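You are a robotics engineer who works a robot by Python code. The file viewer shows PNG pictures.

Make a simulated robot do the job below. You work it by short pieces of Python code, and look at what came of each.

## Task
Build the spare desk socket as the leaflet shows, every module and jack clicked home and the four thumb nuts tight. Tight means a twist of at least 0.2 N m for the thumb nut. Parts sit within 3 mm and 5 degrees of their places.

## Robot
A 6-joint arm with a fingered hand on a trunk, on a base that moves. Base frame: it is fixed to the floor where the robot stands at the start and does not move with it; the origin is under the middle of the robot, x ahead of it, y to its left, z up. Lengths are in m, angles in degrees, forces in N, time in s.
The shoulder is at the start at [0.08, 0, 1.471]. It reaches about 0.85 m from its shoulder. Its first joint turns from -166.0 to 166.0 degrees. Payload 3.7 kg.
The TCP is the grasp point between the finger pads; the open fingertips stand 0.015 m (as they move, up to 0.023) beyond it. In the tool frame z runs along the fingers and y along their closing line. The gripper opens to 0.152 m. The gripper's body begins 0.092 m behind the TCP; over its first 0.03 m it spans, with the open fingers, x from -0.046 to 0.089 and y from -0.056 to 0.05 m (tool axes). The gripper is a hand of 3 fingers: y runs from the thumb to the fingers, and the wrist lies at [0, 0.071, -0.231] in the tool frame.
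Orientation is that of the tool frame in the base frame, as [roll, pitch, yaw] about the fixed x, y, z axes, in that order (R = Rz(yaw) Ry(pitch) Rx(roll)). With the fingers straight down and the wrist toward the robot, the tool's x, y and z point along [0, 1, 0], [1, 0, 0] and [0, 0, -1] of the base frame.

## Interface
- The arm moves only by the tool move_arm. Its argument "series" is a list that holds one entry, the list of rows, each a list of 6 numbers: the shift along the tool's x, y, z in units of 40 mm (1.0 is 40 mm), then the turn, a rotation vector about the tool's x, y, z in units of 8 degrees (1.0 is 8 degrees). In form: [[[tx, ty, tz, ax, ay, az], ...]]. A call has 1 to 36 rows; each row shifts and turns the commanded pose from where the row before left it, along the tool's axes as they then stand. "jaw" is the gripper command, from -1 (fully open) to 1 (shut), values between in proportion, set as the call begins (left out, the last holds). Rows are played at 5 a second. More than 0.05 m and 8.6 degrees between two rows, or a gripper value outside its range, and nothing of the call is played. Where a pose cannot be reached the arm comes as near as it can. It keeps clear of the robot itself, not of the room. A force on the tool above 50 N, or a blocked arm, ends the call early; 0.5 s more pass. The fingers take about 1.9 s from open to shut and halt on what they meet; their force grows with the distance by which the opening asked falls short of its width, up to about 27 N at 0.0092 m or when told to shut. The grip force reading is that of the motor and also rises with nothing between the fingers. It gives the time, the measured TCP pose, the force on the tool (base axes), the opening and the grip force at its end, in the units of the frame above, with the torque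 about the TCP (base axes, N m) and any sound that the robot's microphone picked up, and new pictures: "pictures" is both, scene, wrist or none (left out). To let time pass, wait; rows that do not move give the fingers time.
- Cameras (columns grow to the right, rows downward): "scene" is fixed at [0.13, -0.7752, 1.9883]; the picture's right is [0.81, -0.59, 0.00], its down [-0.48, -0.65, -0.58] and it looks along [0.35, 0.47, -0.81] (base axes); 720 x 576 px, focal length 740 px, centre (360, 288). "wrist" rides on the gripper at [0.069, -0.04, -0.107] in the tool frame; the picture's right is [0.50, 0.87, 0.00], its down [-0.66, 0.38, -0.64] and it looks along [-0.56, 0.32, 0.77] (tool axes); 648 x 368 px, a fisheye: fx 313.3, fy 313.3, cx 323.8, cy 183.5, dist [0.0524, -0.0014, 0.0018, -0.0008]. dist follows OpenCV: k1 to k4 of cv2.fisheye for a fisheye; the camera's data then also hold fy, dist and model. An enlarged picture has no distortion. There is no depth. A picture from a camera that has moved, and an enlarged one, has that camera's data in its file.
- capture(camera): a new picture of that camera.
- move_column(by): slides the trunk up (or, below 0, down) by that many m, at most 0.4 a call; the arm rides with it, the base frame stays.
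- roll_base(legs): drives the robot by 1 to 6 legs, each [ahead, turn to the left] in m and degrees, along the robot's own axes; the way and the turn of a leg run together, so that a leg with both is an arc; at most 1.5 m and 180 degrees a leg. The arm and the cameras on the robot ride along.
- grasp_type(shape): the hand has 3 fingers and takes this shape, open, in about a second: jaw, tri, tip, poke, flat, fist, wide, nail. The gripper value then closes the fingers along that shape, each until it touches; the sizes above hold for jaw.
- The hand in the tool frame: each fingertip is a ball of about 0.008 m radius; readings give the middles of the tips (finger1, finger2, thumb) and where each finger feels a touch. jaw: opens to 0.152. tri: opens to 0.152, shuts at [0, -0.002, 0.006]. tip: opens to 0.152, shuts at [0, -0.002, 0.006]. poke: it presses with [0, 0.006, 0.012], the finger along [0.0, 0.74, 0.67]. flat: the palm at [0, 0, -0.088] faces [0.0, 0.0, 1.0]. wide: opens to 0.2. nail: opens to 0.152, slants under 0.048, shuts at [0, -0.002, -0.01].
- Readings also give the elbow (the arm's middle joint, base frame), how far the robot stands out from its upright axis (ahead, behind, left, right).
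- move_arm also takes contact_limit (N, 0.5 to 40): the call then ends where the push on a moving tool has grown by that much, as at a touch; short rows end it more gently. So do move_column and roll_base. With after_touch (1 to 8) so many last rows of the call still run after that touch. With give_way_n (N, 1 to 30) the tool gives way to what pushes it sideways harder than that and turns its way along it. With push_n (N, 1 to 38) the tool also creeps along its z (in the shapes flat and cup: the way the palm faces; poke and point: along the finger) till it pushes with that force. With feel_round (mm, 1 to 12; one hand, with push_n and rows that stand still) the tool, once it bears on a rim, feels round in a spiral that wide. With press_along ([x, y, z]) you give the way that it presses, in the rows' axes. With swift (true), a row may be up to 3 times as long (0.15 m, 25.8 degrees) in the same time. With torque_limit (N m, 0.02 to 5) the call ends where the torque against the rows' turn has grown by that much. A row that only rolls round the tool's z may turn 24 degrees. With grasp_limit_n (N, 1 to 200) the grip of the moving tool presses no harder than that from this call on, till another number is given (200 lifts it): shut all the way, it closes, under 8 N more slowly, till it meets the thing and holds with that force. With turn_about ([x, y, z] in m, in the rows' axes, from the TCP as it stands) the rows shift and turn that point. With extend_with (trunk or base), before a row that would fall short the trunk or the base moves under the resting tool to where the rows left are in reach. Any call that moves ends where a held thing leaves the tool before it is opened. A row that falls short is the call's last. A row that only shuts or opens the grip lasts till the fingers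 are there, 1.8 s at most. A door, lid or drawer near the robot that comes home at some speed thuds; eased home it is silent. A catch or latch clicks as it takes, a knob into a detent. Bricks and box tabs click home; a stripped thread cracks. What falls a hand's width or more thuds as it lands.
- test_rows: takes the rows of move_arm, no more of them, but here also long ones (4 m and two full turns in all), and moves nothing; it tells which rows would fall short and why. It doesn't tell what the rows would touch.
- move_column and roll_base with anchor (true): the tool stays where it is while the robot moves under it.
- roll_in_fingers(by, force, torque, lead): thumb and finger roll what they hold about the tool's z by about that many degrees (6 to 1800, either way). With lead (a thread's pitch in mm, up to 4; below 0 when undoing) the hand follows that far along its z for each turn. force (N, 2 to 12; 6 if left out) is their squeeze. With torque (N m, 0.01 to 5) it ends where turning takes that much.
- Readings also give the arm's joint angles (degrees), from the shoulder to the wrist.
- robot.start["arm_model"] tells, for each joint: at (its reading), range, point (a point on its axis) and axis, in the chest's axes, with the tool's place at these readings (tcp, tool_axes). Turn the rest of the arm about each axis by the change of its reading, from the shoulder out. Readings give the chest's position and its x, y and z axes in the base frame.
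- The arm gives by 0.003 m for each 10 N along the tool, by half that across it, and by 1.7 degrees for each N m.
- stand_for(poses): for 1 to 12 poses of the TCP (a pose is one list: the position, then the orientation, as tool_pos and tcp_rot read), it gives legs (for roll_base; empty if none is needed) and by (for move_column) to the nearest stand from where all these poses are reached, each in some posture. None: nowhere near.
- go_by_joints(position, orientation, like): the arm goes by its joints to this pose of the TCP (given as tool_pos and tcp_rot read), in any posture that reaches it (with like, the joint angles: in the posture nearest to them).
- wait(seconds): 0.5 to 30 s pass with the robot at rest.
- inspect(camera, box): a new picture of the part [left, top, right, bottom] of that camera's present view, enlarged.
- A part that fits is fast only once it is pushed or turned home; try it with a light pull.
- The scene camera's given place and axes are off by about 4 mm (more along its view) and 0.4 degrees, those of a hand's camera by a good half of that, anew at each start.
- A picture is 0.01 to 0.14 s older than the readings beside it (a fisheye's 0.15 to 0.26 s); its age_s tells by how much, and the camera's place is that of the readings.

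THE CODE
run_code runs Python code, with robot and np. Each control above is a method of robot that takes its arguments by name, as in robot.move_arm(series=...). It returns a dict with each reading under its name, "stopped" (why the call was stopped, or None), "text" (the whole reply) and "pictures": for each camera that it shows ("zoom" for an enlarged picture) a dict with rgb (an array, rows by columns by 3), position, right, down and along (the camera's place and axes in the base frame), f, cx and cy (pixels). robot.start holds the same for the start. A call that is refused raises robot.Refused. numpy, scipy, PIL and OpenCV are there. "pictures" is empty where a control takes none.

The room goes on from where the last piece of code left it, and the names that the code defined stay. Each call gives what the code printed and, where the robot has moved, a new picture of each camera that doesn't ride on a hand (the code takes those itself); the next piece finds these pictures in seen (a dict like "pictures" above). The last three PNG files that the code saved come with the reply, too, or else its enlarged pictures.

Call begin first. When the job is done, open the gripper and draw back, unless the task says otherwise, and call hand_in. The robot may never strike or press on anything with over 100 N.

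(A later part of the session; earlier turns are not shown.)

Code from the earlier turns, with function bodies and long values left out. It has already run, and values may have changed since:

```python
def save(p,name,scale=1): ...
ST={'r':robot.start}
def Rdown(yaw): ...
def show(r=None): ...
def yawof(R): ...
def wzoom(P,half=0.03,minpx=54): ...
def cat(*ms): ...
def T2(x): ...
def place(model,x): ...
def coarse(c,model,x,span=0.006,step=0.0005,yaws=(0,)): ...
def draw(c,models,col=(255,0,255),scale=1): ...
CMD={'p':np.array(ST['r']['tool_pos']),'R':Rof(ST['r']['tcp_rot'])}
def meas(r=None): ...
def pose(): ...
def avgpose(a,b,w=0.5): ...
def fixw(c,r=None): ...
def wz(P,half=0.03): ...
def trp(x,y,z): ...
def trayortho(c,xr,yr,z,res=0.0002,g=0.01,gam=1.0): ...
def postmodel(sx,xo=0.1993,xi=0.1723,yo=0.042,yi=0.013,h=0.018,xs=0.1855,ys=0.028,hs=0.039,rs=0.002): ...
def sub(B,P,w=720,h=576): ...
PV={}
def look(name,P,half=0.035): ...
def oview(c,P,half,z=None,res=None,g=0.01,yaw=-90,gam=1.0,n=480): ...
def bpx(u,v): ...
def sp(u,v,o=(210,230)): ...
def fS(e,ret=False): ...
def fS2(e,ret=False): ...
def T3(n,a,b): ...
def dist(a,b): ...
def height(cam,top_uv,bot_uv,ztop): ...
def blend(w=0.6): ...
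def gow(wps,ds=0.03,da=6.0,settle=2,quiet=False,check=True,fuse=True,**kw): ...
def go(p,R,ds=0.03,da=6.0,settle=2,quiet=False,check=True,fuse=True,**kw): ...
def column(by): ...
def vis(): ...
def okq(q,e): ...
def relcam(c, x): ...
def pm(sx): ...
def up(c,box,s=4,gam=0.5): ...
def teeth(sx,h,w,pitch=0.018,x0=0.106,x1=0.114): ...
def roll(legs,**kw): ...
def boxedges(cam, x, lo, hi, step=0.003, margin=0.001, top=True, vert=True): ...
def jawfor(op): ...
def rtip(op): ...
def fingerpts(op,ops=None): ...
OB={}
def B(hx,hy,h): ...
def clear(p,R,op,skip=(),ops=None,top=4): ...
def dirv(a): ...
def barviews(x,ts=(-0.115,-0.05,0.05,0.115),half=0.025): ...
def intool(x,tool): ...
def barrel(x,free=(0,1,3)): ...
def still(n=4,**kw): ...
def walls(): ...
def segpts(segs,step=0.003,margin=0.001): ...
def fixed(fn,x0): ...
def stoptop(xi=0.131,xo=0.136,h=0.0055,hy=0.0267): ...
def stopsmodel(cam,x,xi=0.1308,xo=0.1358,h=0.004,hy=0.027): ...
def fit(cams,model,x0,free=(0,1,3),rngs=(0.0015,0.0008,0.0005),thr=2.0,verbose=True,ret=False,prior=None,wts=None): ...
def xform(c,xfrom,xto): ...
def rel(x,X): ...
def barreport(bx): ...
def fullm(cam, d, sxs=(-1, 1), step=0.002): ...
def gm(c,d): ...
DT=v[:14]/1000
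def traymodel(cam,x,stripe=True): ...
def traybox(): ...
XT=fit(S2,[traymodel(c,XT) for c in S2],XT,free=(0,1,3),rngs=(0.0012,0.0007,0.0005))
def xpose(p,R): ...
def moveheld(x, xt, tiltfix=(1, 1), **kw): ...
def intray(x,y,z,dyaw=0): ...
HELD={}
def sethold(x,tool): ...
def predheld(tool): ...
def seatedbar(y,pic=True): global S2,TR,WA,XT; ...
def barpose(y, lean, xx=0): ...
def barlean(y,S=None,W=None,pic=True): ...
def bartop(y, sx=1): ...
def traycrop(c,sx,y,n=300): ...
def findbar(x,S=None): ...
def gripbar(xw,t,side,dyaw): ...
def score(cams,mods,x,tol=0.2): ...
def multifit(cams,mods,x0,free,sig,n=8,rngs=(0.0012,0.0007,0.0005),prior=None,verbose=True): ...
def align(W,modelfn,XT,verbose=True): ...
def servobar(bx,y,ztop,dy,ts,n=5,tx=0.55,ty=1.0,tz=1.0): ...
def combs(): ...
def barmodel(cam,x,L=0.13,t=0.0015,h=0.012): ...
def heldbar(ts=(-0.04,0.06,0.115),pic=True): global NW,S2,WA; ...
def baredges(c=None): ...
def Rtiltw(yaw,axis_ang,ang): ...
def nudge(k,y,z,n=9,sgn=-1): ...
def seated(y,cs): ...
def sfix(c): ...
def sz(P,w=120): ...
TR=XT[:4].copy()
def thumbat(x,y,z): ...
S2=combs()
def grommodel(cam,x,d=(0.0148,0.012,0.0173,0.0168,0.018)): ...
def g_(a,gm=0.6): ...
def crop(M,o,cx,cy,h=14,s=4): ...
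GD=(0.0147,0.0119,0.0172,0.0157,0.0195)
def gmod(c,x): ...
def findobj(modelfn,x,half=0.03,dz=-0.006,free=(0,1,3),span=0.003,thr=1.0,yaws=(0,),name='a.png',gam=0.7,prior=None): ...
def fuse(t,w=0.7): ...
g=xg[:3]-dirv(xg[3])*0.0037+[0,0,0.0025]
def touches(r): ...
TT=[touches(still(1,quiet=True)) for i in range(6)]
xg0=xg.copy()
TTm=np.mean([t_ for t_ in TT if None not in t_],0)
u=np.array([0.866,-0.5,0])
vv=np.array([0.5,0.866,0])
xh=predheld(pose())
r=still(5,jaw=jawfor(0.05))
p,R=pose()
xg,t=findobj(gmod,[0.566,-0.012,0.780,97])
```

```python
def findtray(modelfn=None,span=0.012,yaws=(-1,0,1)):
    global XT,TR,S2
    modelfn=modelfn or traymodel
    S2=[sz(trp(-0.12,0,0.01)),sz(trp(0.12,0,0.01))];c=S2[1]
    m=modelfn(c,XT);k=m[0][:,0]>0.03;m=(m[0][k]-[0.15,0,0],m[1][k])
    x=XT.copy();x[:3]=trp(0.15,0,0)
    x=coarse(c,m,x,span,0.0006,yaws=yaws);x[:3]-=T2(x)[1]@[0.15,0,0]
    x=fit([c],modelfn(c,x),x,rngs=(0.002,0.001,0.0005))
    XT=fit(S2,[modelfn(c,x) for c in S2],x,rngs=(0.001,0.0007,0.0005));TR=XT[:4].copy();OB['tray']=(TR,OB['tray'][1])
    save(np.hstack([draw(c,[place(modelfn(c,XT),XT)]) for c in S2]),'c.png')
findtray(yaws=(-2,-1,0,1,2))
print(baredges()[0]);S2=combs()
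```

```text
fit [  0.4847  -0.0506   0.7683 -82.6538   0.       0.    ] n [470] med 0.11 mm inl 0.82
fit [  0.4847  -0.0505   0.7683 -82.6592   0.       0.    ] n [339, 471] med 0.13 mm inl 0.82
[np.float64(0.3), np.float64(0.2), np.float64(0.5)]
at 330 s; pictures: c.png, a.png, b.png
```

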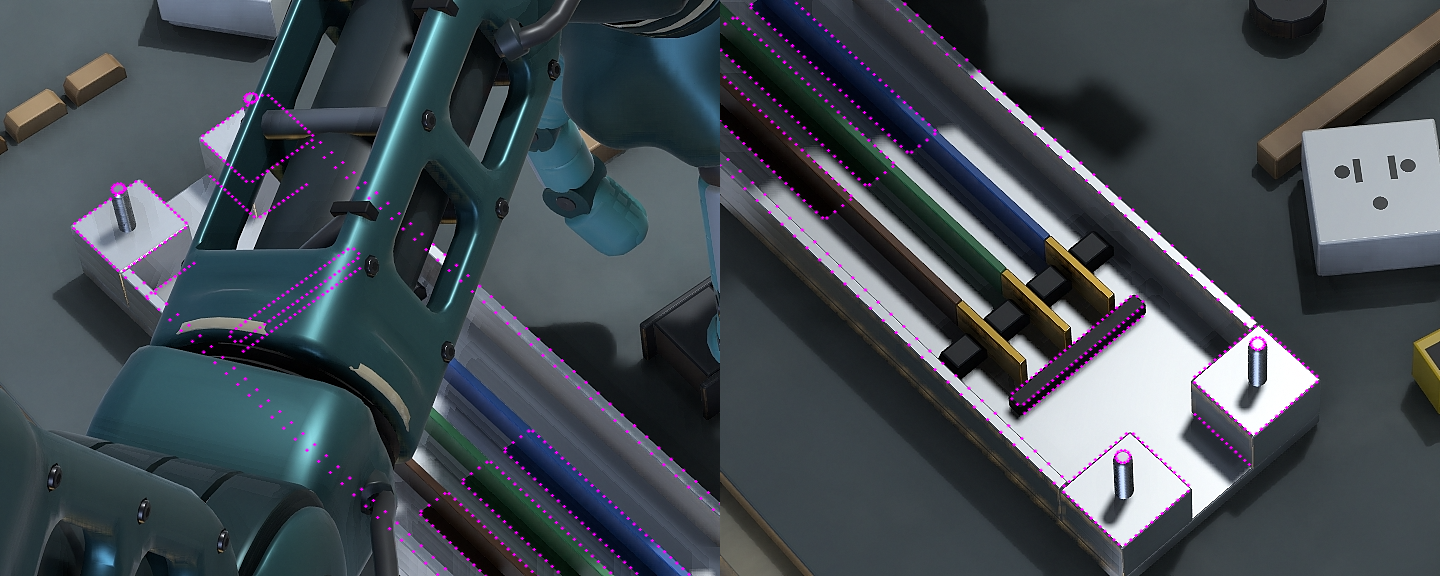

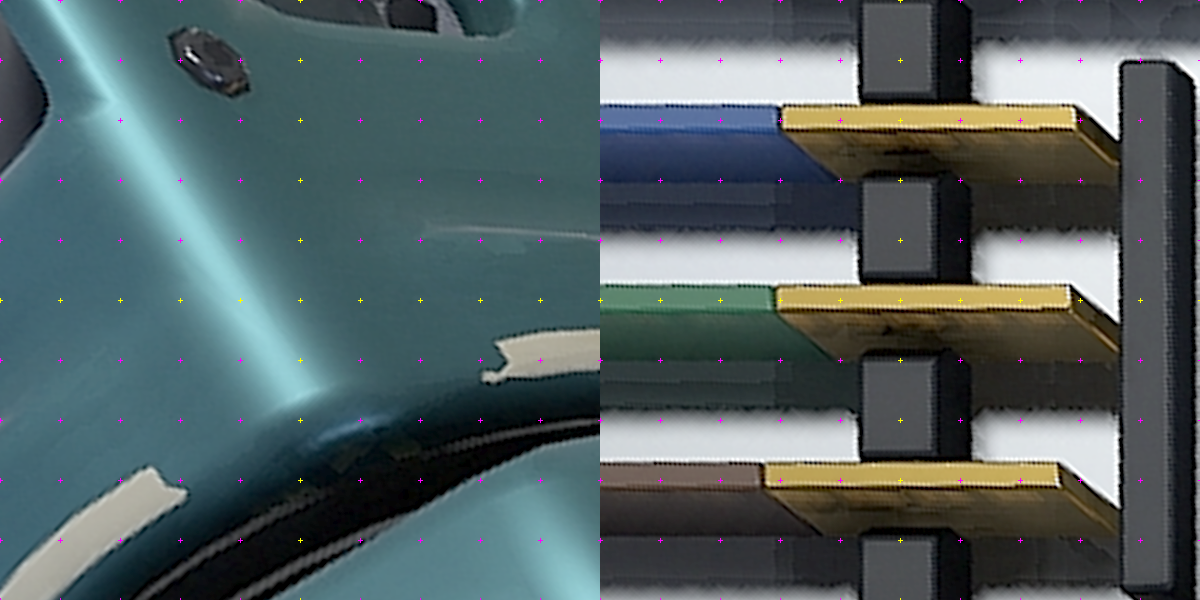

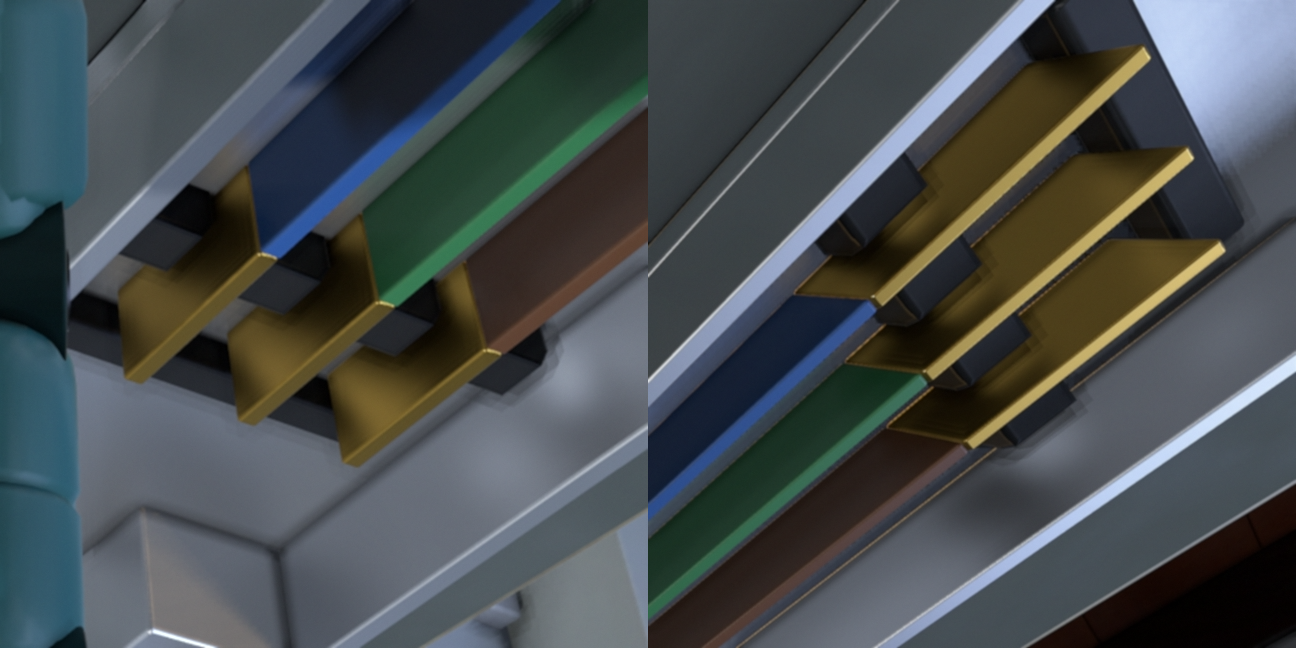

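```python
BIAS=-0.0015*np.array([0.866,-0.5,0])+0.0006*np.array([0.5,0.866,0])
OB['plate']=([0.645,0.195,0.78,-77.5],B(.2,.042,.019))
OB['rail1']=([0.672,0.092,0.771,4.4],B(.105,.005,.01));OB['rail2']=([0.692,-0.147,0.771,4.4],B(.105,.005,.01))
def chk(p,R,op,skip=(),m=1.0,ops=None):
    c=clear(p,R,op,skip,ops);print('clear',c[:3])
    assert c[0][0]>m,'too close'
def gripat(x,off,dyaw):
    R=Rdown(x[3]+dyaw);return x[:3]+T2(x[:4])[1]@np.array(off)+R@BIAS,R
xg,t=findobj(gmod,[0.5695,-0.015,0.780,96],yaws=(-2,-1,0,1,2,3));fuse(t)
g,Rg=gripat(xg,(0,-0.015,0.003),90);chk(g,Rg,0.047)
go(g+[0,0,0.018],Rg,jaw=jawfor(0.047),ds=0.008,settle=3,quiet=True)
xg,t=findobj(gmod,xg,span=0.002,name='b.png');fuse(t)
g,Rg=gripat(xg,(0,-0.015,0.003),90)
r=go(g,Rg,ds=0.005,settle=3,contact_limit=3.5);assert not r['stopped']
xg,t=findobj(gmod,xg,span=0.002,name='c.png')
```

```text
fit [ 0.5694 -0.0152  0.78   93.2175  0.      0.    ] n [223] med 0.15 mm inl 0.75
TCP in object frame [ 6.5  -9.79 36.13] yaw diff 93.61
clear [(16.8, 'red', 'th'), (17.4, 'plate', 'th'), (27.2, 'tray', 'f1')]
fit [ 0.5695 -0.0157  0.78   93.4666  0.      0.    ] n [221] med 0.12 mm inl 0.84
TCP in object frame [  0.62 -14.06  20.72] yaw diff 89.84
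t=333.2 p=[ 0.5816 -0.0124  0.7838] yaw=-176.70 tilt=[-0.19 -0.11] F=[-0.6  0.5  0.3] T=[ 0.05 -0.01  0.02] op=0.0472 gf=0.1  mean force: [0.08, -0.04, -0.06]
   dp [-1.5  1.4  0.8] dr [-0.11  0.19 -0.17]
fit [ 0.5691 -0.0154  0.78   95.0538  0.      0.    ] n [240] med 0.16 mm inl 0.70
TCP in object frame [  1.17 -11.66   3.31] yaw diff 88.22
at 333 s; pictures: scene, a.png, b.png, c.png
```

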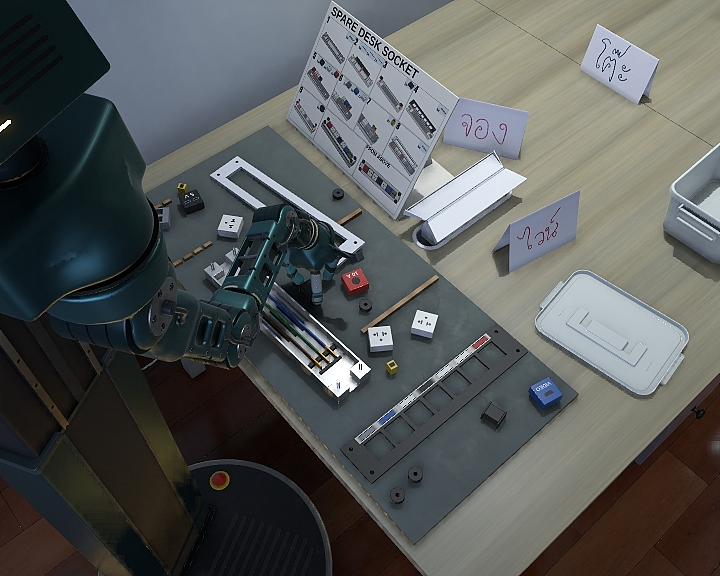

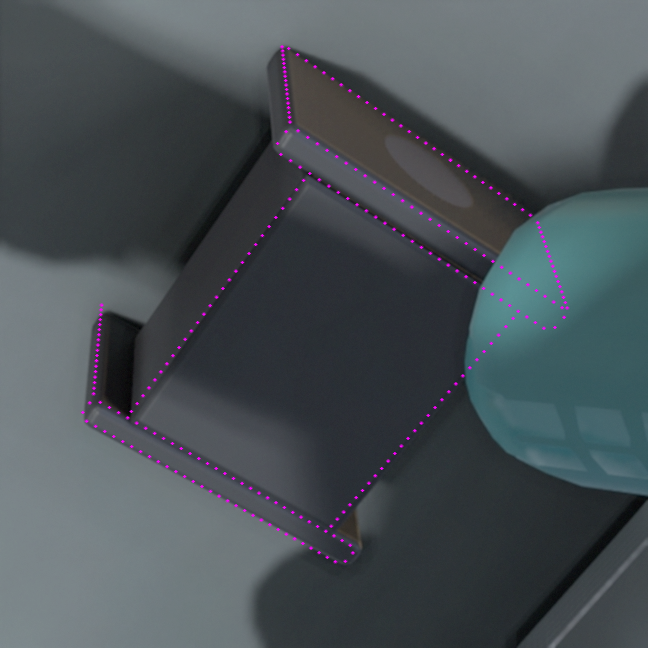

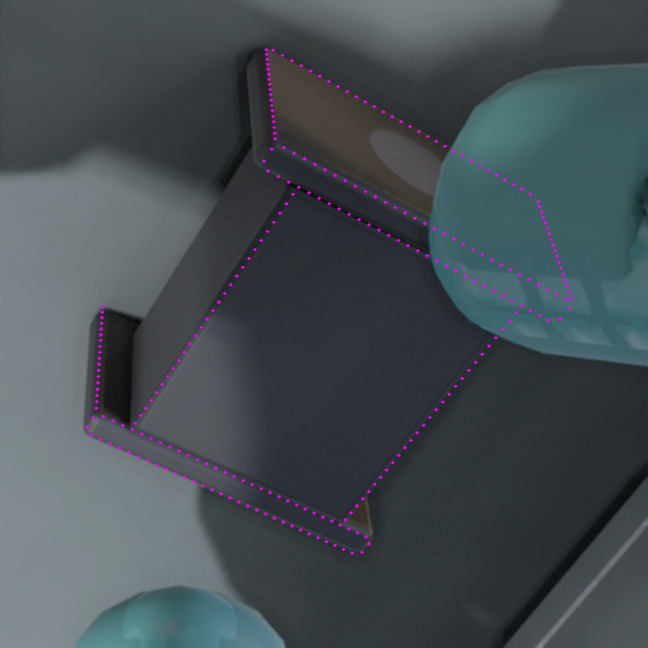

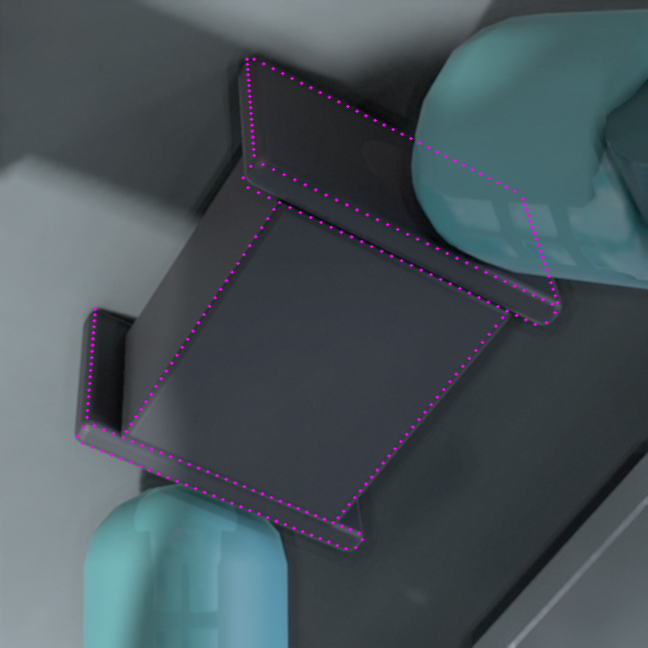

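```python
def rayhit(P,cp,lo,hi,eps=0.0003):
    lo=np.array(lo)+eps;hi=np.array(hi)-eps;d=cp-P;d=np.where(np.abs(d)<1e-9,1e-9,d)
    t1=(lo-P)/d;t2=(hi-P)/d
    tn=np.minimum(t1,t2).max(1);tf=np.maximum(t1,t2).min(1)
    return (tf>np.maximum(tn,0))&(tn<1)
def silbox(cp,lo,hi,b,step=0.001,inner=False,margin=0.0012):
    lo=np.array(lo,float);hi=np.array(hi,float);bb=[lo,hi];Ps=[];Ds=[]
    for ax in range(3):
        o=[k for k in range(3) if k!=ax];L=hi[ax]-lo[ax];m=min(margin,L/3)
        for i in (0,1):
            for j in (0,1):
                n1=np.zeros(3);n1[o[0]]=2*i-1;n2=np.zeros(3);n2[o[1]]=2*j-1
                a=np.zeros(3);a[o[0]]=bb[i][o[0]];a[o[1]]=bb[j][o[1]];a[ax]=(lo[ax]+hi[ax])/2
                v=cp-a;v1=v@n1;v2=v@n2
                if v1<=0 and v2<=0: continue
                if v1>0 and v2>0:
                    if not inner: continue
                    ns=(n1+n2)/2**.5
                else:
                    ns=abs(v2)*n1+abs(v1)*n2;ns/=np.linalg.norm(ns)
                a=a-b*(n1+n2)+b*ns
                s=np.linspace(lo[ax]+m,hi[ax]-m,max(2,int((L-2*m)/step)+1));P=np.tile(a,(len(s),1));P[:,ax]=s
                D=np.zeros_like(P);D[:,ax]=1;Ps.append(P);Ds.append(D)
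    return np.vstack(Ps),np.vstack(Ds)
def campos(cam,x):
    p,R=T2(x[:6]);return R.T@(cam['position']-p)
def occl(m,cam,x,boxes=(),fingers=True):
    P,D=m;cp=campos(cam,x);keep=np.ones(len(P),bool)
    for lo,hi in boxes: keep&=~rayhit(P,cp,lo,hi)
    if fingers and 'tool' in cam and 'tips' in cam:
        p,R=T2(x[:6]);tp,tR=cam['tool']
        F=fingerpts(0,[2*(np.hypot(*f[:2])-0.0082) for f in cam['tips']]);C=(F[:,:3]@tR.T+tp-p)@R
        d=cp-P;d/=np.linalg.norm(d,axis=1)[:,None]
        w=C[None]-P[:,None];tt=(w*d[:,None]).sum(-1)
        ds=np.linalg.norm(w-np.maximum(tt,0)[...,None]*d[:,None],axis=-1)
        keep&=~((ds<F[:,3]+0.001)&(tt>0.002)).any(1)
    return P[keep],D[keep]
def wz(P,half=0.03):
    z=wzoom(P,half)
    if z is None: return None
    z=fixw(z);z['tips']=ST['r']['fingertips'];return z
GD=(0.0147,0.012,0.0173,0.016,0.0197)
def gboxes(d=None):
    bl,bw,fl,fw,h=d or GD
    return [((-bl,-bw,-h),(bl,bw,0)),((bl,-fw,-h),(fl,fw,0)),((-fl,-fw,-h),(-bl,fw,0))]
def gmod(c,x,d=None):
    cp=campos(c,x);bs=gboxes(d);ms=[]
    for k,(lo,hi) in enumerate(bs):
        m=silbox(cp,lo,hi,0.0008 if k else 0.0005,inner=(k==0),step=0.0008)
        if k==0: kk=np.abs(m[1][:,0])>0.5;m=(m[0][kk],m[1][kk])
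        ms.append(occl(m,c,x,[b for j,b in enumerate(bs) if j!=k]))
    return cat(*ms)
for c in PV['grom1'][2:]:
    x=np.r_[0.5724,-0.047,0.78,124.9,0,0];x=coarse(c,gmod(c,x),x,0.002,0.0002);x=fit([c],gmod(c,x),x,free=(0,1,2,3),rngs=(0.001,0.0005),thr=1.0)
xg,t=findobj(gmod,xg,span=0.0012,yaws=(-1,0,1),free=(0,1,2,3))
xg[2]=0.78;xg,t=findobj(gmod,xg,span=0.0012,yaws=(-1,0,1))
```

```text
fit [  0.5719  -0.0486   0.7812 125.0514   0.       0.    ] n [296] med 0.06 mm inl 0.99
fit [  0.5729  -0.0481   0.7797 124.9554   0.       0.    ] n [281] med 0.07 mm inl 0.95
fit [ 0.5695 -0.0161  0.7816 94.3891  0.      0.    ] n [252] med 0.07 mm inl 0.94
TCP in object frame [  2.08 -11.23   1.72] yaw diff 88.89
fit [ 0.5688 -0.0151  0.78   94.2706  0.      0.    ] n [222] med 0.17 mm inl 0.80
TCP in object frame [  1.03 -11.89   3.31] yaw diff 89.01
at 333 s; pictures: a.png
```

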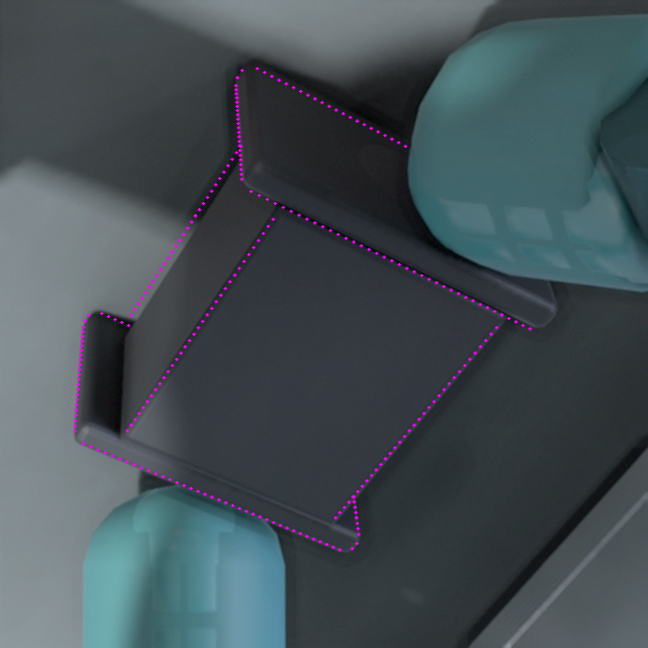

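```python
fuse(t);g,Rg=gripat(xg,(0,-0.015,0.0035),90)
go(g,Rg,settle=3,fuse=False)
for op in (0.041,0.0345):
    r=still(5,jaw=jawfor(op),grasp_limit_n=8);print(r['fingertips'])
xg,t=findobj(gmod,xg,span=0.003,yaws=(-1,0,1),free=(0,1,2,3),name='a.png',prior=(5,5,1,5))
```

```text
t=334.1 p=[ 0.5835 -0.0126  0.7827] yaw=-175.70 tilt=[ 0.51 -0.06] F=[-0.2 -0.2 -0.1] T=[ 0.01  0.02 -0.04] op=0.0472 gf=0.1  mean force: [-0.03, 0.05, 0.18]
   dp [ 1.1  0.4 -0.8] dr [-0.06 -0.51  0.03]
t=335.7 p=[ 0.5835 -0.0127  0.7829] yaw=-175.70 tilt=[0.5  0.04] F=[ 0.3 -0.8  1.2] T=[0.02 0.03 0.02] op=0.0420 gf=0.2  mean force: [0.0, 0.06, 0.1] | touch: [[0.0181, 0.0148, 0.006], -, -]
   dp [ 1.1  0.3 -0.6] dr [ 0.04 -0.5   0.03]
[[0.0251, 0.0151, 0.0064], [-0.0256, 0.0153, 0.0054], [0.0001, -0.0287, 0.0063]]
t=337.9 p=[ 0.5835 -0.0126  0.7827] yaw=-175.70 tilt=[0.5  0.04] F=[ 0.2 -0.2  0.7] T=[0.02 0.04 0.01] op=0.0384 gf=8.1  mean force: [-0.02, 0.02, -0.01] | touch: [[0.0184, 0.014, 0.0045], [-0.0176, 0.0145, 0.0051], -]
   dp [ 1.1  0.4 -0.8] dr [ 0.04 -0.5   0.03]
[[0.0229, 0.0138, 0.0052], [-0.0238, 0.0133, 0.0052], [0.0003, -0.0202, 0.0026]]
fit [ 0.5719 -0.0147  0.781  95.3421  0.      0.    ] n [209] med 0.07 mm inl 0.96
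TCP in object frame [  0.55 -11.58   1.36] yaw diff 88.98
at 338 s; pictures: scene, a.png
```

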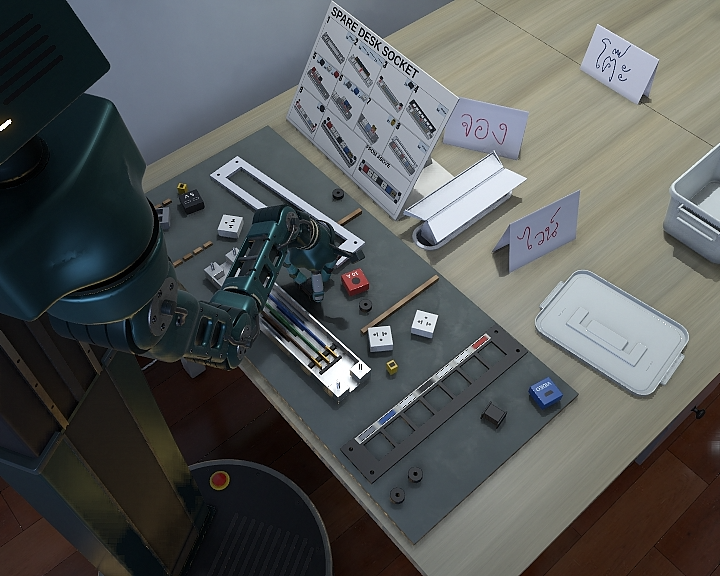

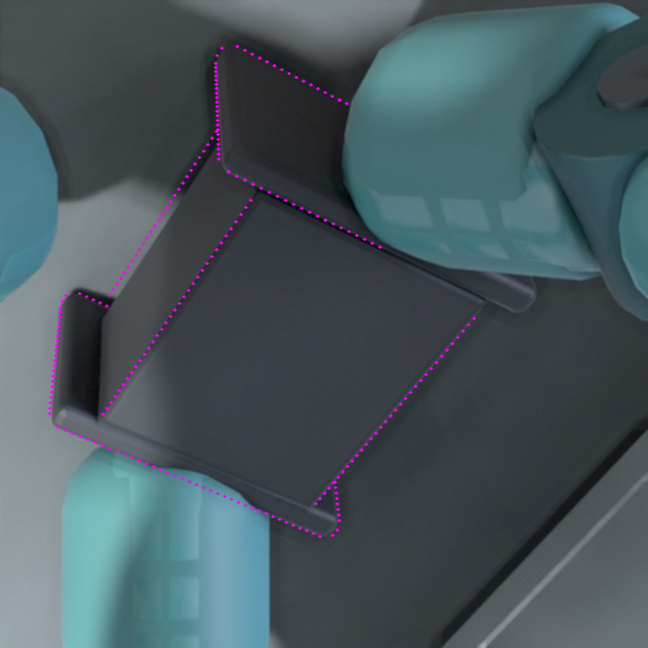

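```python
r=still(5,jaw=jawfor(0.046));
xg[2]=0.78;xg,t=findobj(gmod,xg,span=0.002,yaws=(-1,0,1),name=None);fuse(t)
g,Rg=gripat(xg,(0,-0.0185,0.003),90);chk(g,Rg,0.046)
go(g,Rg,settle=3,fuse=False)
for op in (0.0415,0.035):
    r=still(5,jaw=jawfor(op),grasp_limit_n=4);print(r['fingertips'])
xg,t=findobj(gmod,xg,span=0.003,yaws=(-1,0,1),free=(0,1,2,3),name='a.png',prior=(5,5,1,5));sethold(xg,t)
p,R=pose();r=go(p+[0,0,0.012],R,ds=0.003,settle=3);print(r['fingertips'])
xg,t=findobj(gmod,predheld(meas()),span=0.002,free=(0,1,2,3,4,5),name='b.png',prior=(3,3,2,5,5,5));sethold(xg,t);print(HELD['p'])
```

```text
t=339.5 p=[ 0.5835 -0.0126  0.7828] yaw=-175.70 tilt=[0.5  0.04] F=[ 0.8 -0.1  0.4] T=[-0.01  0.   -0.01] op=0.0475 gf=0.0  mean force: [-0.14, -0.04, -0.25]
   dp [ 1.1  0.4 -0.7] dr [ 0.04 -0.5   0.03]
fit [ 0.5704 -0.0148  0.78   94.7735  0.      0.    ] n [247] med 0.07 mm inl 0.89
TCP in object frame [  0.59 -13.12   2.39] yaw diff 89.55
clear [(13.8, 'plate', 'th'), (16.9, 'red', 'th'), (32.5, 'tray', 'f1')]
t=340.4 p=[ 0.5885 -0.012   0.7825] yaw=-175.30 tilt=[-0.19 -0.12] F=[ 0.7  0.3 -0.3] T=[0.02 0.01 0.  ] op=0.0475 gf=0.0  mean force: [0.15, -0.15, -0.09]
   dp [ 1.   0.3 -0.5] dr [-0.12  0.19 -0.07]
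t=342.0 p=[ 0.5885 -0.0119  0.7825] yaw=-175.30 tilt=[-0.19 -0.12] F=[ 0.4 -0.2  0.9] T=[0.03 0.02 0.04] op=0.0402 gf=0.1  mean force: [-0.1, -0.2, 0.05]
   dp [ 1.   0.4 -0.5] dr [-0.12  0.19 -0.07]
[[0.0265, 0.0146, 0.0072], [-0.0263, 0.0151, 0.0067], [-0.0002, -0.0299, 0.0056]]
t=344.0 p=[ 0.5885 -0.0119  0.7823] yaw=-175.30 tilt=[-0.19 -0.12] F=[0.3 0.1 0.7] T=[0.04 0.   0.02] op=0.0385 gf=3.6  mean force: [-0.05, -0.01, -0.02] | touch: [[0.0163, 0.0145, 0.0063], [-0.0191, 0.0148, 0.006], -]
   dp [ 1.   0.4 -0.7] dr [-0.12  0.19 -0.07]
[[0.0243, 0.0133, 0.006], [-0.0236, 0.0152, 0.0049], [-0.0002, -0.0229, 0.0041]]
fit [ 0.5724 -0.014   0.7809 95.6774  0.      0.    ] n [210] med 0.06 mm inl 0.94
TCP in object frame [  0.28 -15.55   1.78] yaw diff 89.09
t=345.5 p=[ 0.5884 -0.0126  0.7953] yaw=-175.30 tilt=[-0.19 -0.12] F=[-0.6 -0.7 -0.7] T=[0.02 0.02 0.05] op=0.0384 gf=4.0  mean force: [0.15, 0.54, -0.45] | touch: [[0.0166, 0.0142, 0.0064], [-0.0185, 0.0143, 0.0066], -]
   dp [ 0.9 -0.3  0.3] dr [-0.12  0.19 -0.07]
[[0.0243, 0.0133, 0.006], [-0.0236, 0.0152, 0.0049], [-0.0002, -0.0229, 0.0041]]
fit [ 0.572  -0.0141  0.7931 95.6331  0.216   0.2616] n [196] med 0.06 mm inl 0.92
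TCP in object frame [  0.08 -15.65   2.03] yaw diff 89.14
[0.0003 0.0156 0.002 ]
at 346 s; pictures: scene, a.png, b.png
```

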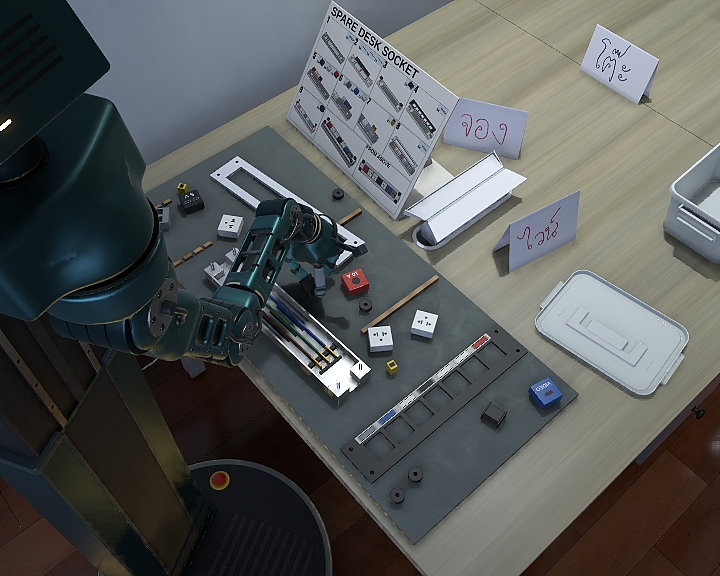

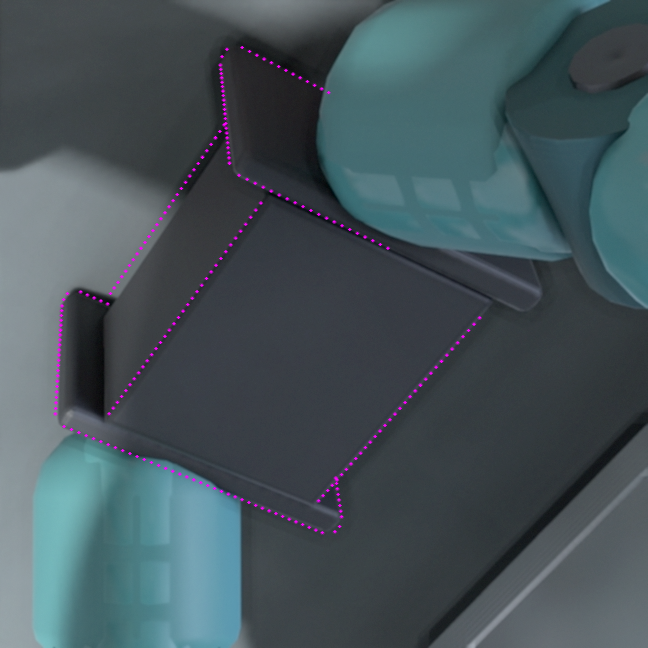

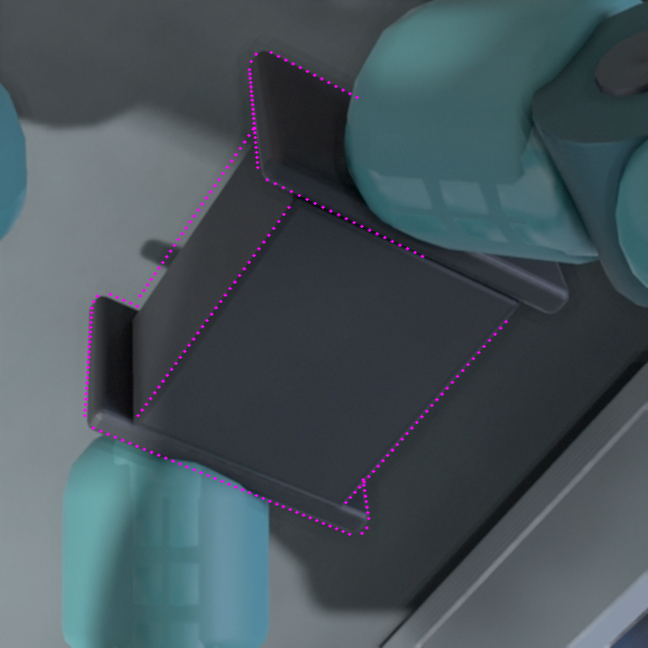

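```python
fuse(t)
def carry(xt,zsafe=0.845,ds=0.015,da=4,hover=0.012):
    p,R=pose();x=predheld((p,R));xt=np.array(xt,float)
    Rt=Rdown(yawof(R)+((xt[3]-x[3]+180)%360-180));pt=xt[:3]-Rt@HELD['p']
    z=max(zsafe,p[2])
    gow([(np.r_[p[:2],z],R),(np.r_[pt[:2],z],Rt)],ds=ds,da=da,settle=1,quiet=True)
    return go(pt+[0,0,hover],Rt,ds=0.006,settle=3,contact_limit=3.5)
def endmodel(cam,x,sx,held=None):
    m=fullm(campos(cam,x),DT,sxs=(sx,),step=0.001);k=m[0][:,0]*sx>0.10
    m=occl((m[0][k],m[1][k]),cam,x,[b for b in traybox()[1:] if b[1][2]>0.03])
    if held is not None:
        xh,bs=held;P,_=place(m,x);p,R=T2(xh);L=(P-p)@R;cp=campos(cam,xh);keep=np.ones(len(P),bool)
        for lo,hi in bs: keep&=~rayhit(L,cp,lo,hi,eps=-0.001)
        m=(m[0][keep],m[1][keep])
    return m
def relmeas(objfn,objboxes,tgtfn,Xt,half=0.045,pic='a.png',n=4,ctr=None,scene=None):
    xh=predheld(meas());c=wz(xh[:3]+[0,0,-0.012] if ctr is None else ctr,half)
    xh=predheld(c['tool'])
    xh=fit([c],objfn(c,xh),xh,free=(0,1,2,3,4,5),rngs=(0.0008,0.0005),thr=1.0,prior=(.5,.5,.3,.7,.7,.7),verbose=False);sethold(xh,c['tool'])
    m=tgtfn(c,Xt,(xh,objboxes))
    x=coarse(c,m,Xt,0.003,0.0003)
    x=multifit([c],[m],x,(0,1,2,3,4,5),(.4,.4,.6,.15,.1,.1),n=n,rngs=(0.0012,0.0007,0.0005),prior=(1.5,1.5,1,.2,.15,.15))
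    if pic: save(draw(dict(c,rgb=g_(c['rgb'],0.8)),[place(objfn(c,xh),xh),place(m,x)]),pic,1.3)
    c2=xform(c,x,Xt);xh=predheld(c2['tool']);p,R=rel(xh,Xt)
    print('held in target frame',np.round(p*1000,2),'yaw %.2f'%((xh[3]-Xt[3]+180)%360-180),'tilt',np.round(xh[4:],2),'inhand',np.round(HELD['p']*1000,1))
    return xh,c2
r=carry(intray(-0.1855,0,0.0425,180),zsafe=0.85,hover=0.006)
xh,c=relmeas(gmod,gboxes(),lambda c,x,h:endmodel(c,x,-1,h),XT)
save(sz(trp(-0.185,0,0.02)),'b.png')
```

```text
t=351.3 p=[0.4771 0.1369 0.8183] yaw=-173.20 tilt=[0.26 0.33] F=[0.1 0.2 0.6] T=[0.04 0.02 0.  ] op=0.0384 gf=4.3  mean force: [0.03, 0.23, 0.03] | touch: [[0.0169, 0.0142, 0.0059], [-0.0184, 0.0139, 0.006], -]
   dp [ 0.5  1.4 -0.5] dr [ 0.33 -0.26  0.32]
fit [  0.4841  -0.0495   0.7685 -82.7721  -0.0043   0.0444] n [147] med 0.07 mm inl 0.97
held in target frame [-184.66    0.29   47.33] yaw -179.65 tilt [-0.89 -0.21] inhand [ 0.3 15.7  2.3]
at 351 s; pictures: scene, a.png, b.png
```

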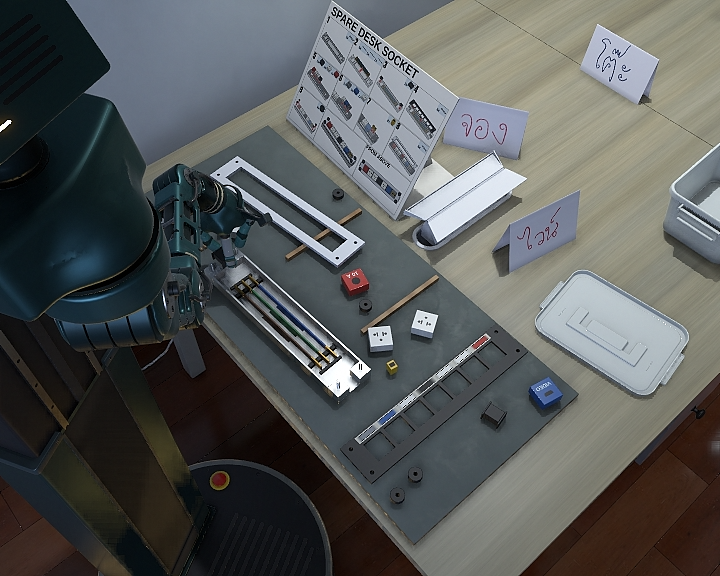

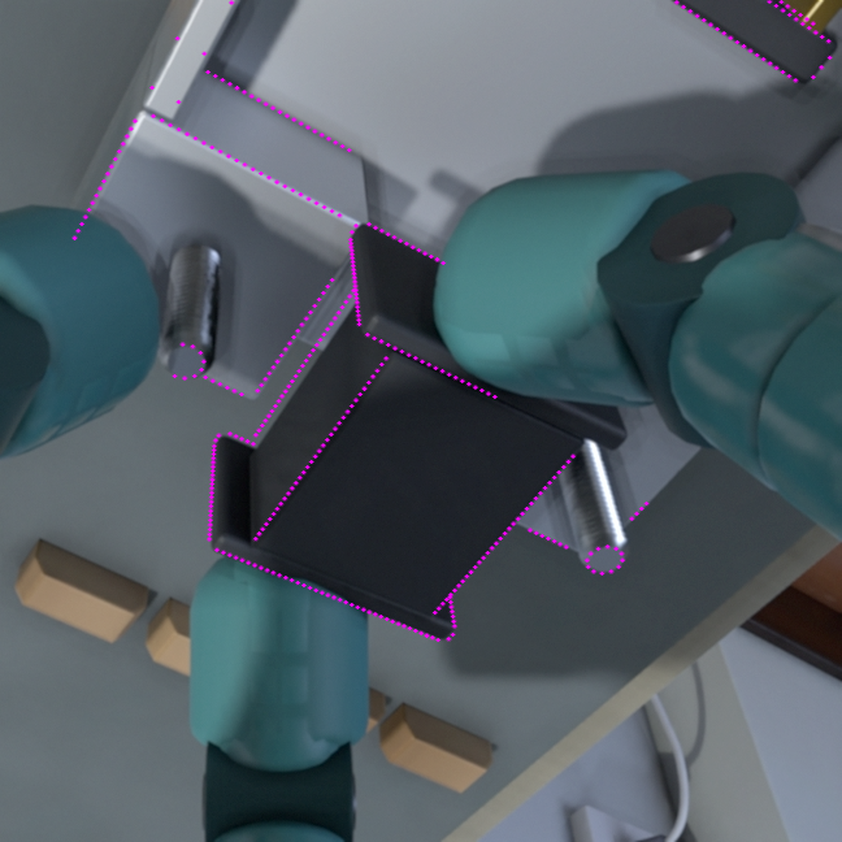

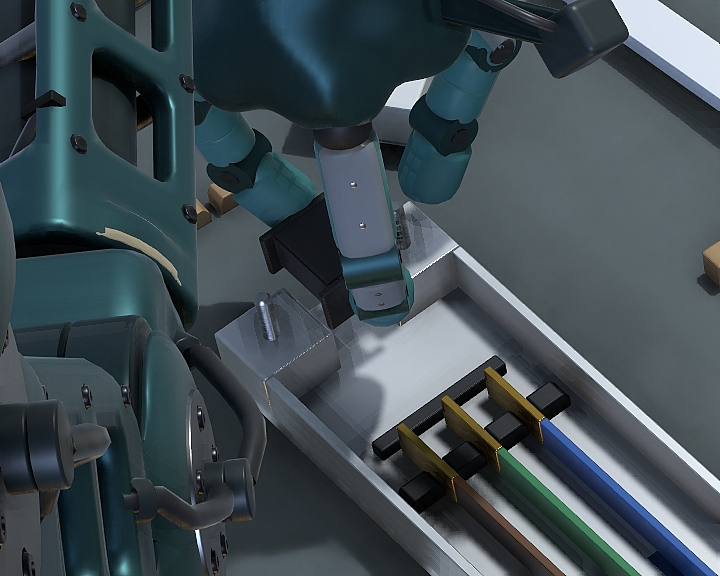

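```python
def servo(xh,measure,xt,tol=(0.45,0.45,1.2,0.6),n=5,gain=0.8,tiltfix=(0,0),frame=None,limit=3.5):
    fr=T2(XT if frame is None else frame)[1];xt=np.array(xt,float)
    for i in range(n+1):
        e=np.r_[fr.T@(xh[:3]-xt[:3])*1000,(xh[3]-xt[3]+180)%360-180]
        if (np.abs(e)<np.array(tol)).all() or i==n: print('servo err',np.round(e,2));break
        g_n=gain if np.abs(e[:3]).max()<2 else 1.0
        x2=xt.copy();x2[:3]=xh[:3]+g_n*(xt[:3]-xh[:3]);x2[3]=xh[3]-(e[3]*g_n if abs(e[3])>tol[3]*0.5 else 0)
        moveheld(xh,x2,tiltfix=tiltfix if i==0 else (0,0),contact_limit=limit,ds=0.002,quiet=True)
        if ST['r']['stopped']: print('contact!');show();xh=measure();break
        xh=measure()
    return xh
mG=lambda sx:(lambda: relmeas(gmod,gboxes(),lambda c,x,h:endmodel(c,x,sx,h),XT,n=3)[0])
xh=servo(xh,mG(-1),intray(-0.1855,0,0.042,180),tiltfix=(0.7,0.7))
p,R=pose();r=go(p+[0,0,-0.009],R,ds=0.001,settle=3,contact_limit=2.5,fuse=False)
xh=mG(-1)()
```

```text
fit [  0.4837  -0.0504   0.7684 -82.758    0.0527   0.0504] n [152] med 0.13 mm inl 0.91
held in target frame [-185.76   -0.28   42.01] yaw 179.67 tilt [-0.04 -0.15] inhand [ 0.1 15.8  2.5]
servo err [-0.26 -0.28  0.01 -0.33]
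t=355.5 p=[0.4773 0.1358 0.8039] yaw=-173.80 tilt=[-0.41  0.06] F=[ 0.4 -0.2  0.2] T=[-0.02  0.02 -0.03] op=0.0384 gf=4.5  mean force: [-0.32, 0.42, -0.47] | touch: [[0.0174, 0.0139, 0.006], [-0.0178, 0.0139, 0.0067], -]
   dp [ 0.8 -1.3 -0.1] dr [ 0.08 -0.03 -0.12]
fit [  0.4847  -0.0495   0.7691 -82.7311   0.0191   0.0469] n [173] med 0.08 mm inl 0.97
held in target frame [-185.49   -0.78   32.13] yaw 179.76 tilt [-0.26 -0.09] inhand [ 0.1 15.8  2.5]
at 356 s; pictures: scene, a.png
```

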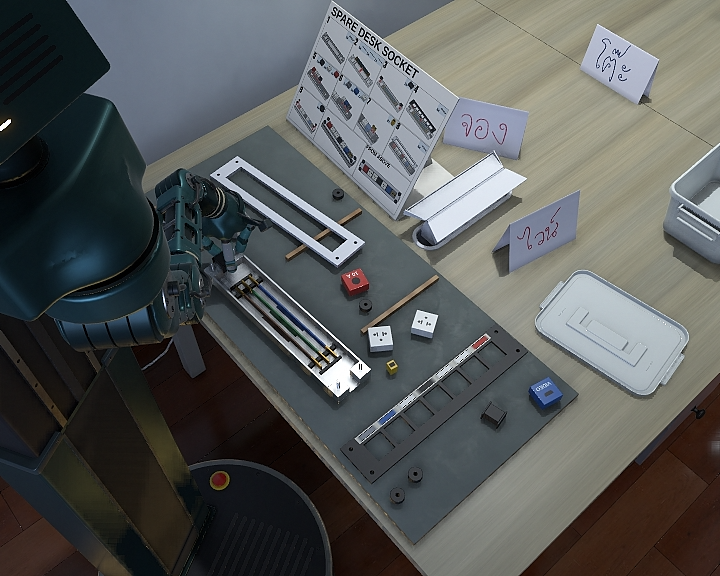

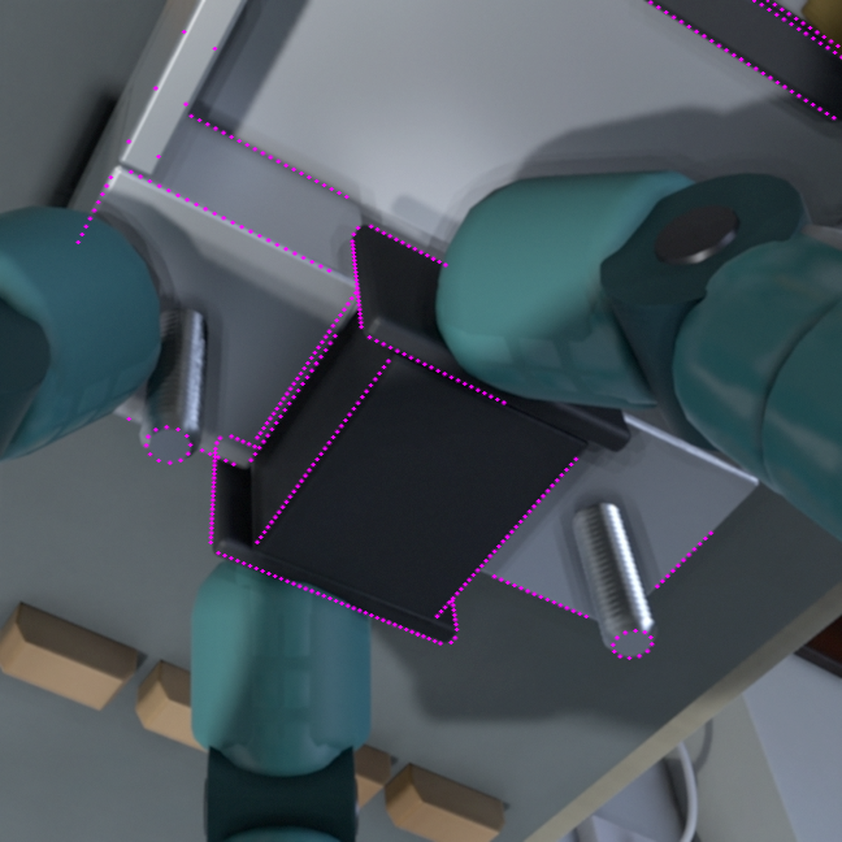

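```python
r=still(5,jaw=jawfor(0.045))
p,R=pose();go(p+[0,0,0.03],R,ds=0.005,quiet=True)
def seatedgrom(sx,dy):
    c=wz(trp(sx*0.1855,0,0.015),0.04);x0=intray(sx*0.1855,0,0.0198,dy)
    m=endmodel(c,XT,sx,(x0,gboxes()));x=coarse(c,m,XT,0.003,0.0003)
    x=multifit([c],[m],x,(0,1,2,3,4,5),(.4,.4,.6,.15,.1,.1),n=3,prior=(1.5,1.5,1,.2,.15,.15));c=xform(c,x,XT)
    mm=gmod(c,x0);k=mm[0][:,2]>-0.002;mm=(mm[0][k],mm[1][k])
    xg=fit([c],mm,x0,free=(0,1,2,3),thr=1.0,rngs=(0.0012,0.0007,0.0005));print(np.round(rel(xg,XT)[0]*1000,1))
    save(draw(dict(c,rgb=g_(c['rgb'],0.8)),[place(mm,xg)]),'a.png',1.3)
seatedgrom(-1,180)
save(sz(trp(-0.185,0,0.02)),'b.png')
```

```text
t=357.1 p=[0.4772 0.1358 0.8039] yaw=-173.80 tilt=[-0.41  0.06] F=[ 0.3  0.6 -0.3] T=[0.03 0.01 0.02] op=0.0447 gf=0.0  mean force: [0.12, -0.1, 0.03]
   dp [ 0.7 -1.3 -0.1] dr [ 0.08 -0.03 -0.12]
fit [  0.4837  -0.0495   0.7683 -82.8138   0.0278   0.0167] n [133] med 0.06 mm inl 0.86
fit [ 0.4613  0.134   0.7872 97.6244  0.      0.    ] n [110] med 0.02 mm inl 0.86
[-186.     0.3   18.9]
at 359 s; pictures: scene, a.png, b.png
```

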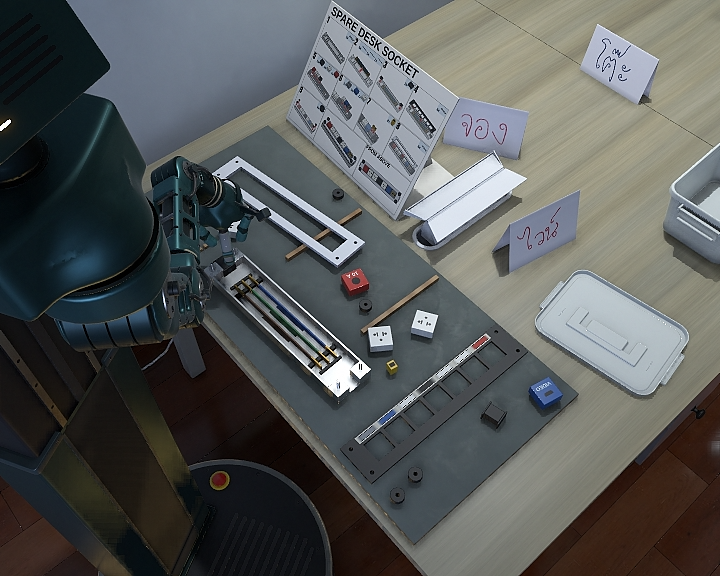

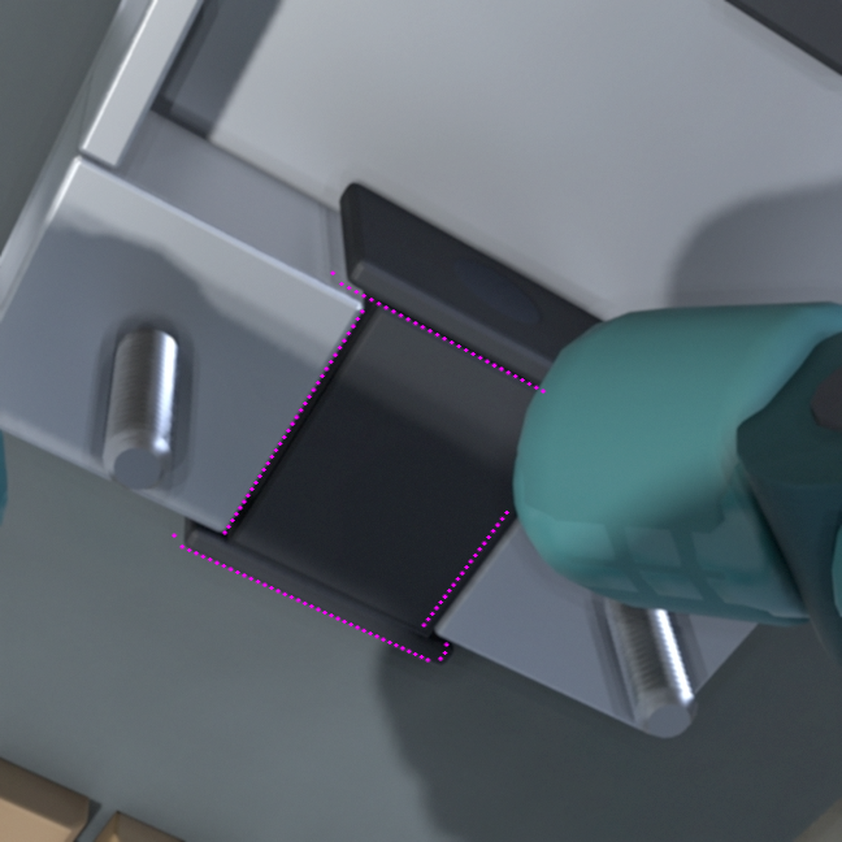

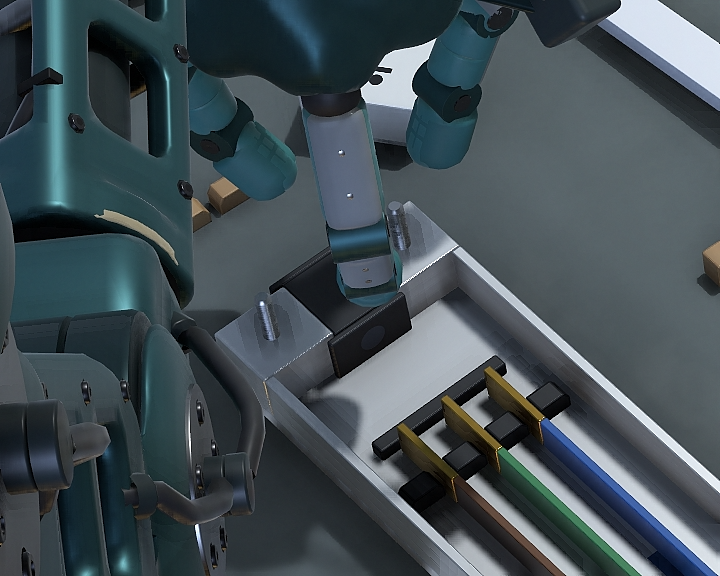

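```python
OB['carrier']=([0.619,-0.357,0.767,4.6],B(.2,.042,.006));OB['blue']=([0.785,-0.462,0.7855,-8],B(.0215,.0215,.025))
p,R=pose()
gow([(np.r_[p[:2],0.86],R),((0.58,-0.2,0.86),155),((0.655,-0.445,0.85),135)],quiet=True)
go((0.658,-0.446,0.812),135,jaw=jawfor(0.06),settle=3)
xg,t=findobj(gmod,[0.679,-0.4405,0.78,106],span=0.004,yaws=(-3,-1.5,0,1.5,3));fuse(t)
xg,t=findobj(gmod,xg,span=0.001)
```

```text
t=365.1 p=[ 0.6579 -0.4461  0.8125] yaw=135.10 tilt=[0.07 0.07] F=[ 0.  -0.4 -0.8] T=[0.02 0.03 0.  ] op=0.0591 gf=0.2  mean force: [0.15, 0.27, -0.3]
   dp [-0.1 -0.1  0.5] dr [ 0.07 -0.07  0.1 ]
fit [  0.6786  -0.4409   0.78   107.1643   0.       0.    ] n [228] med 0.11 mm inl 0.91
TCP in object frame [ 1.24 21.37 32.61] yaw diff 27.93
fit [  0.6786  -0.441    0.78   107.1282   0.       0.    ] n [221] med 0.10 mm inl 0.92
TCP in object frame [ 1.26 21.35 32.61] yaw diff 27.97
at 365 s; pictures: scene, a.png
```

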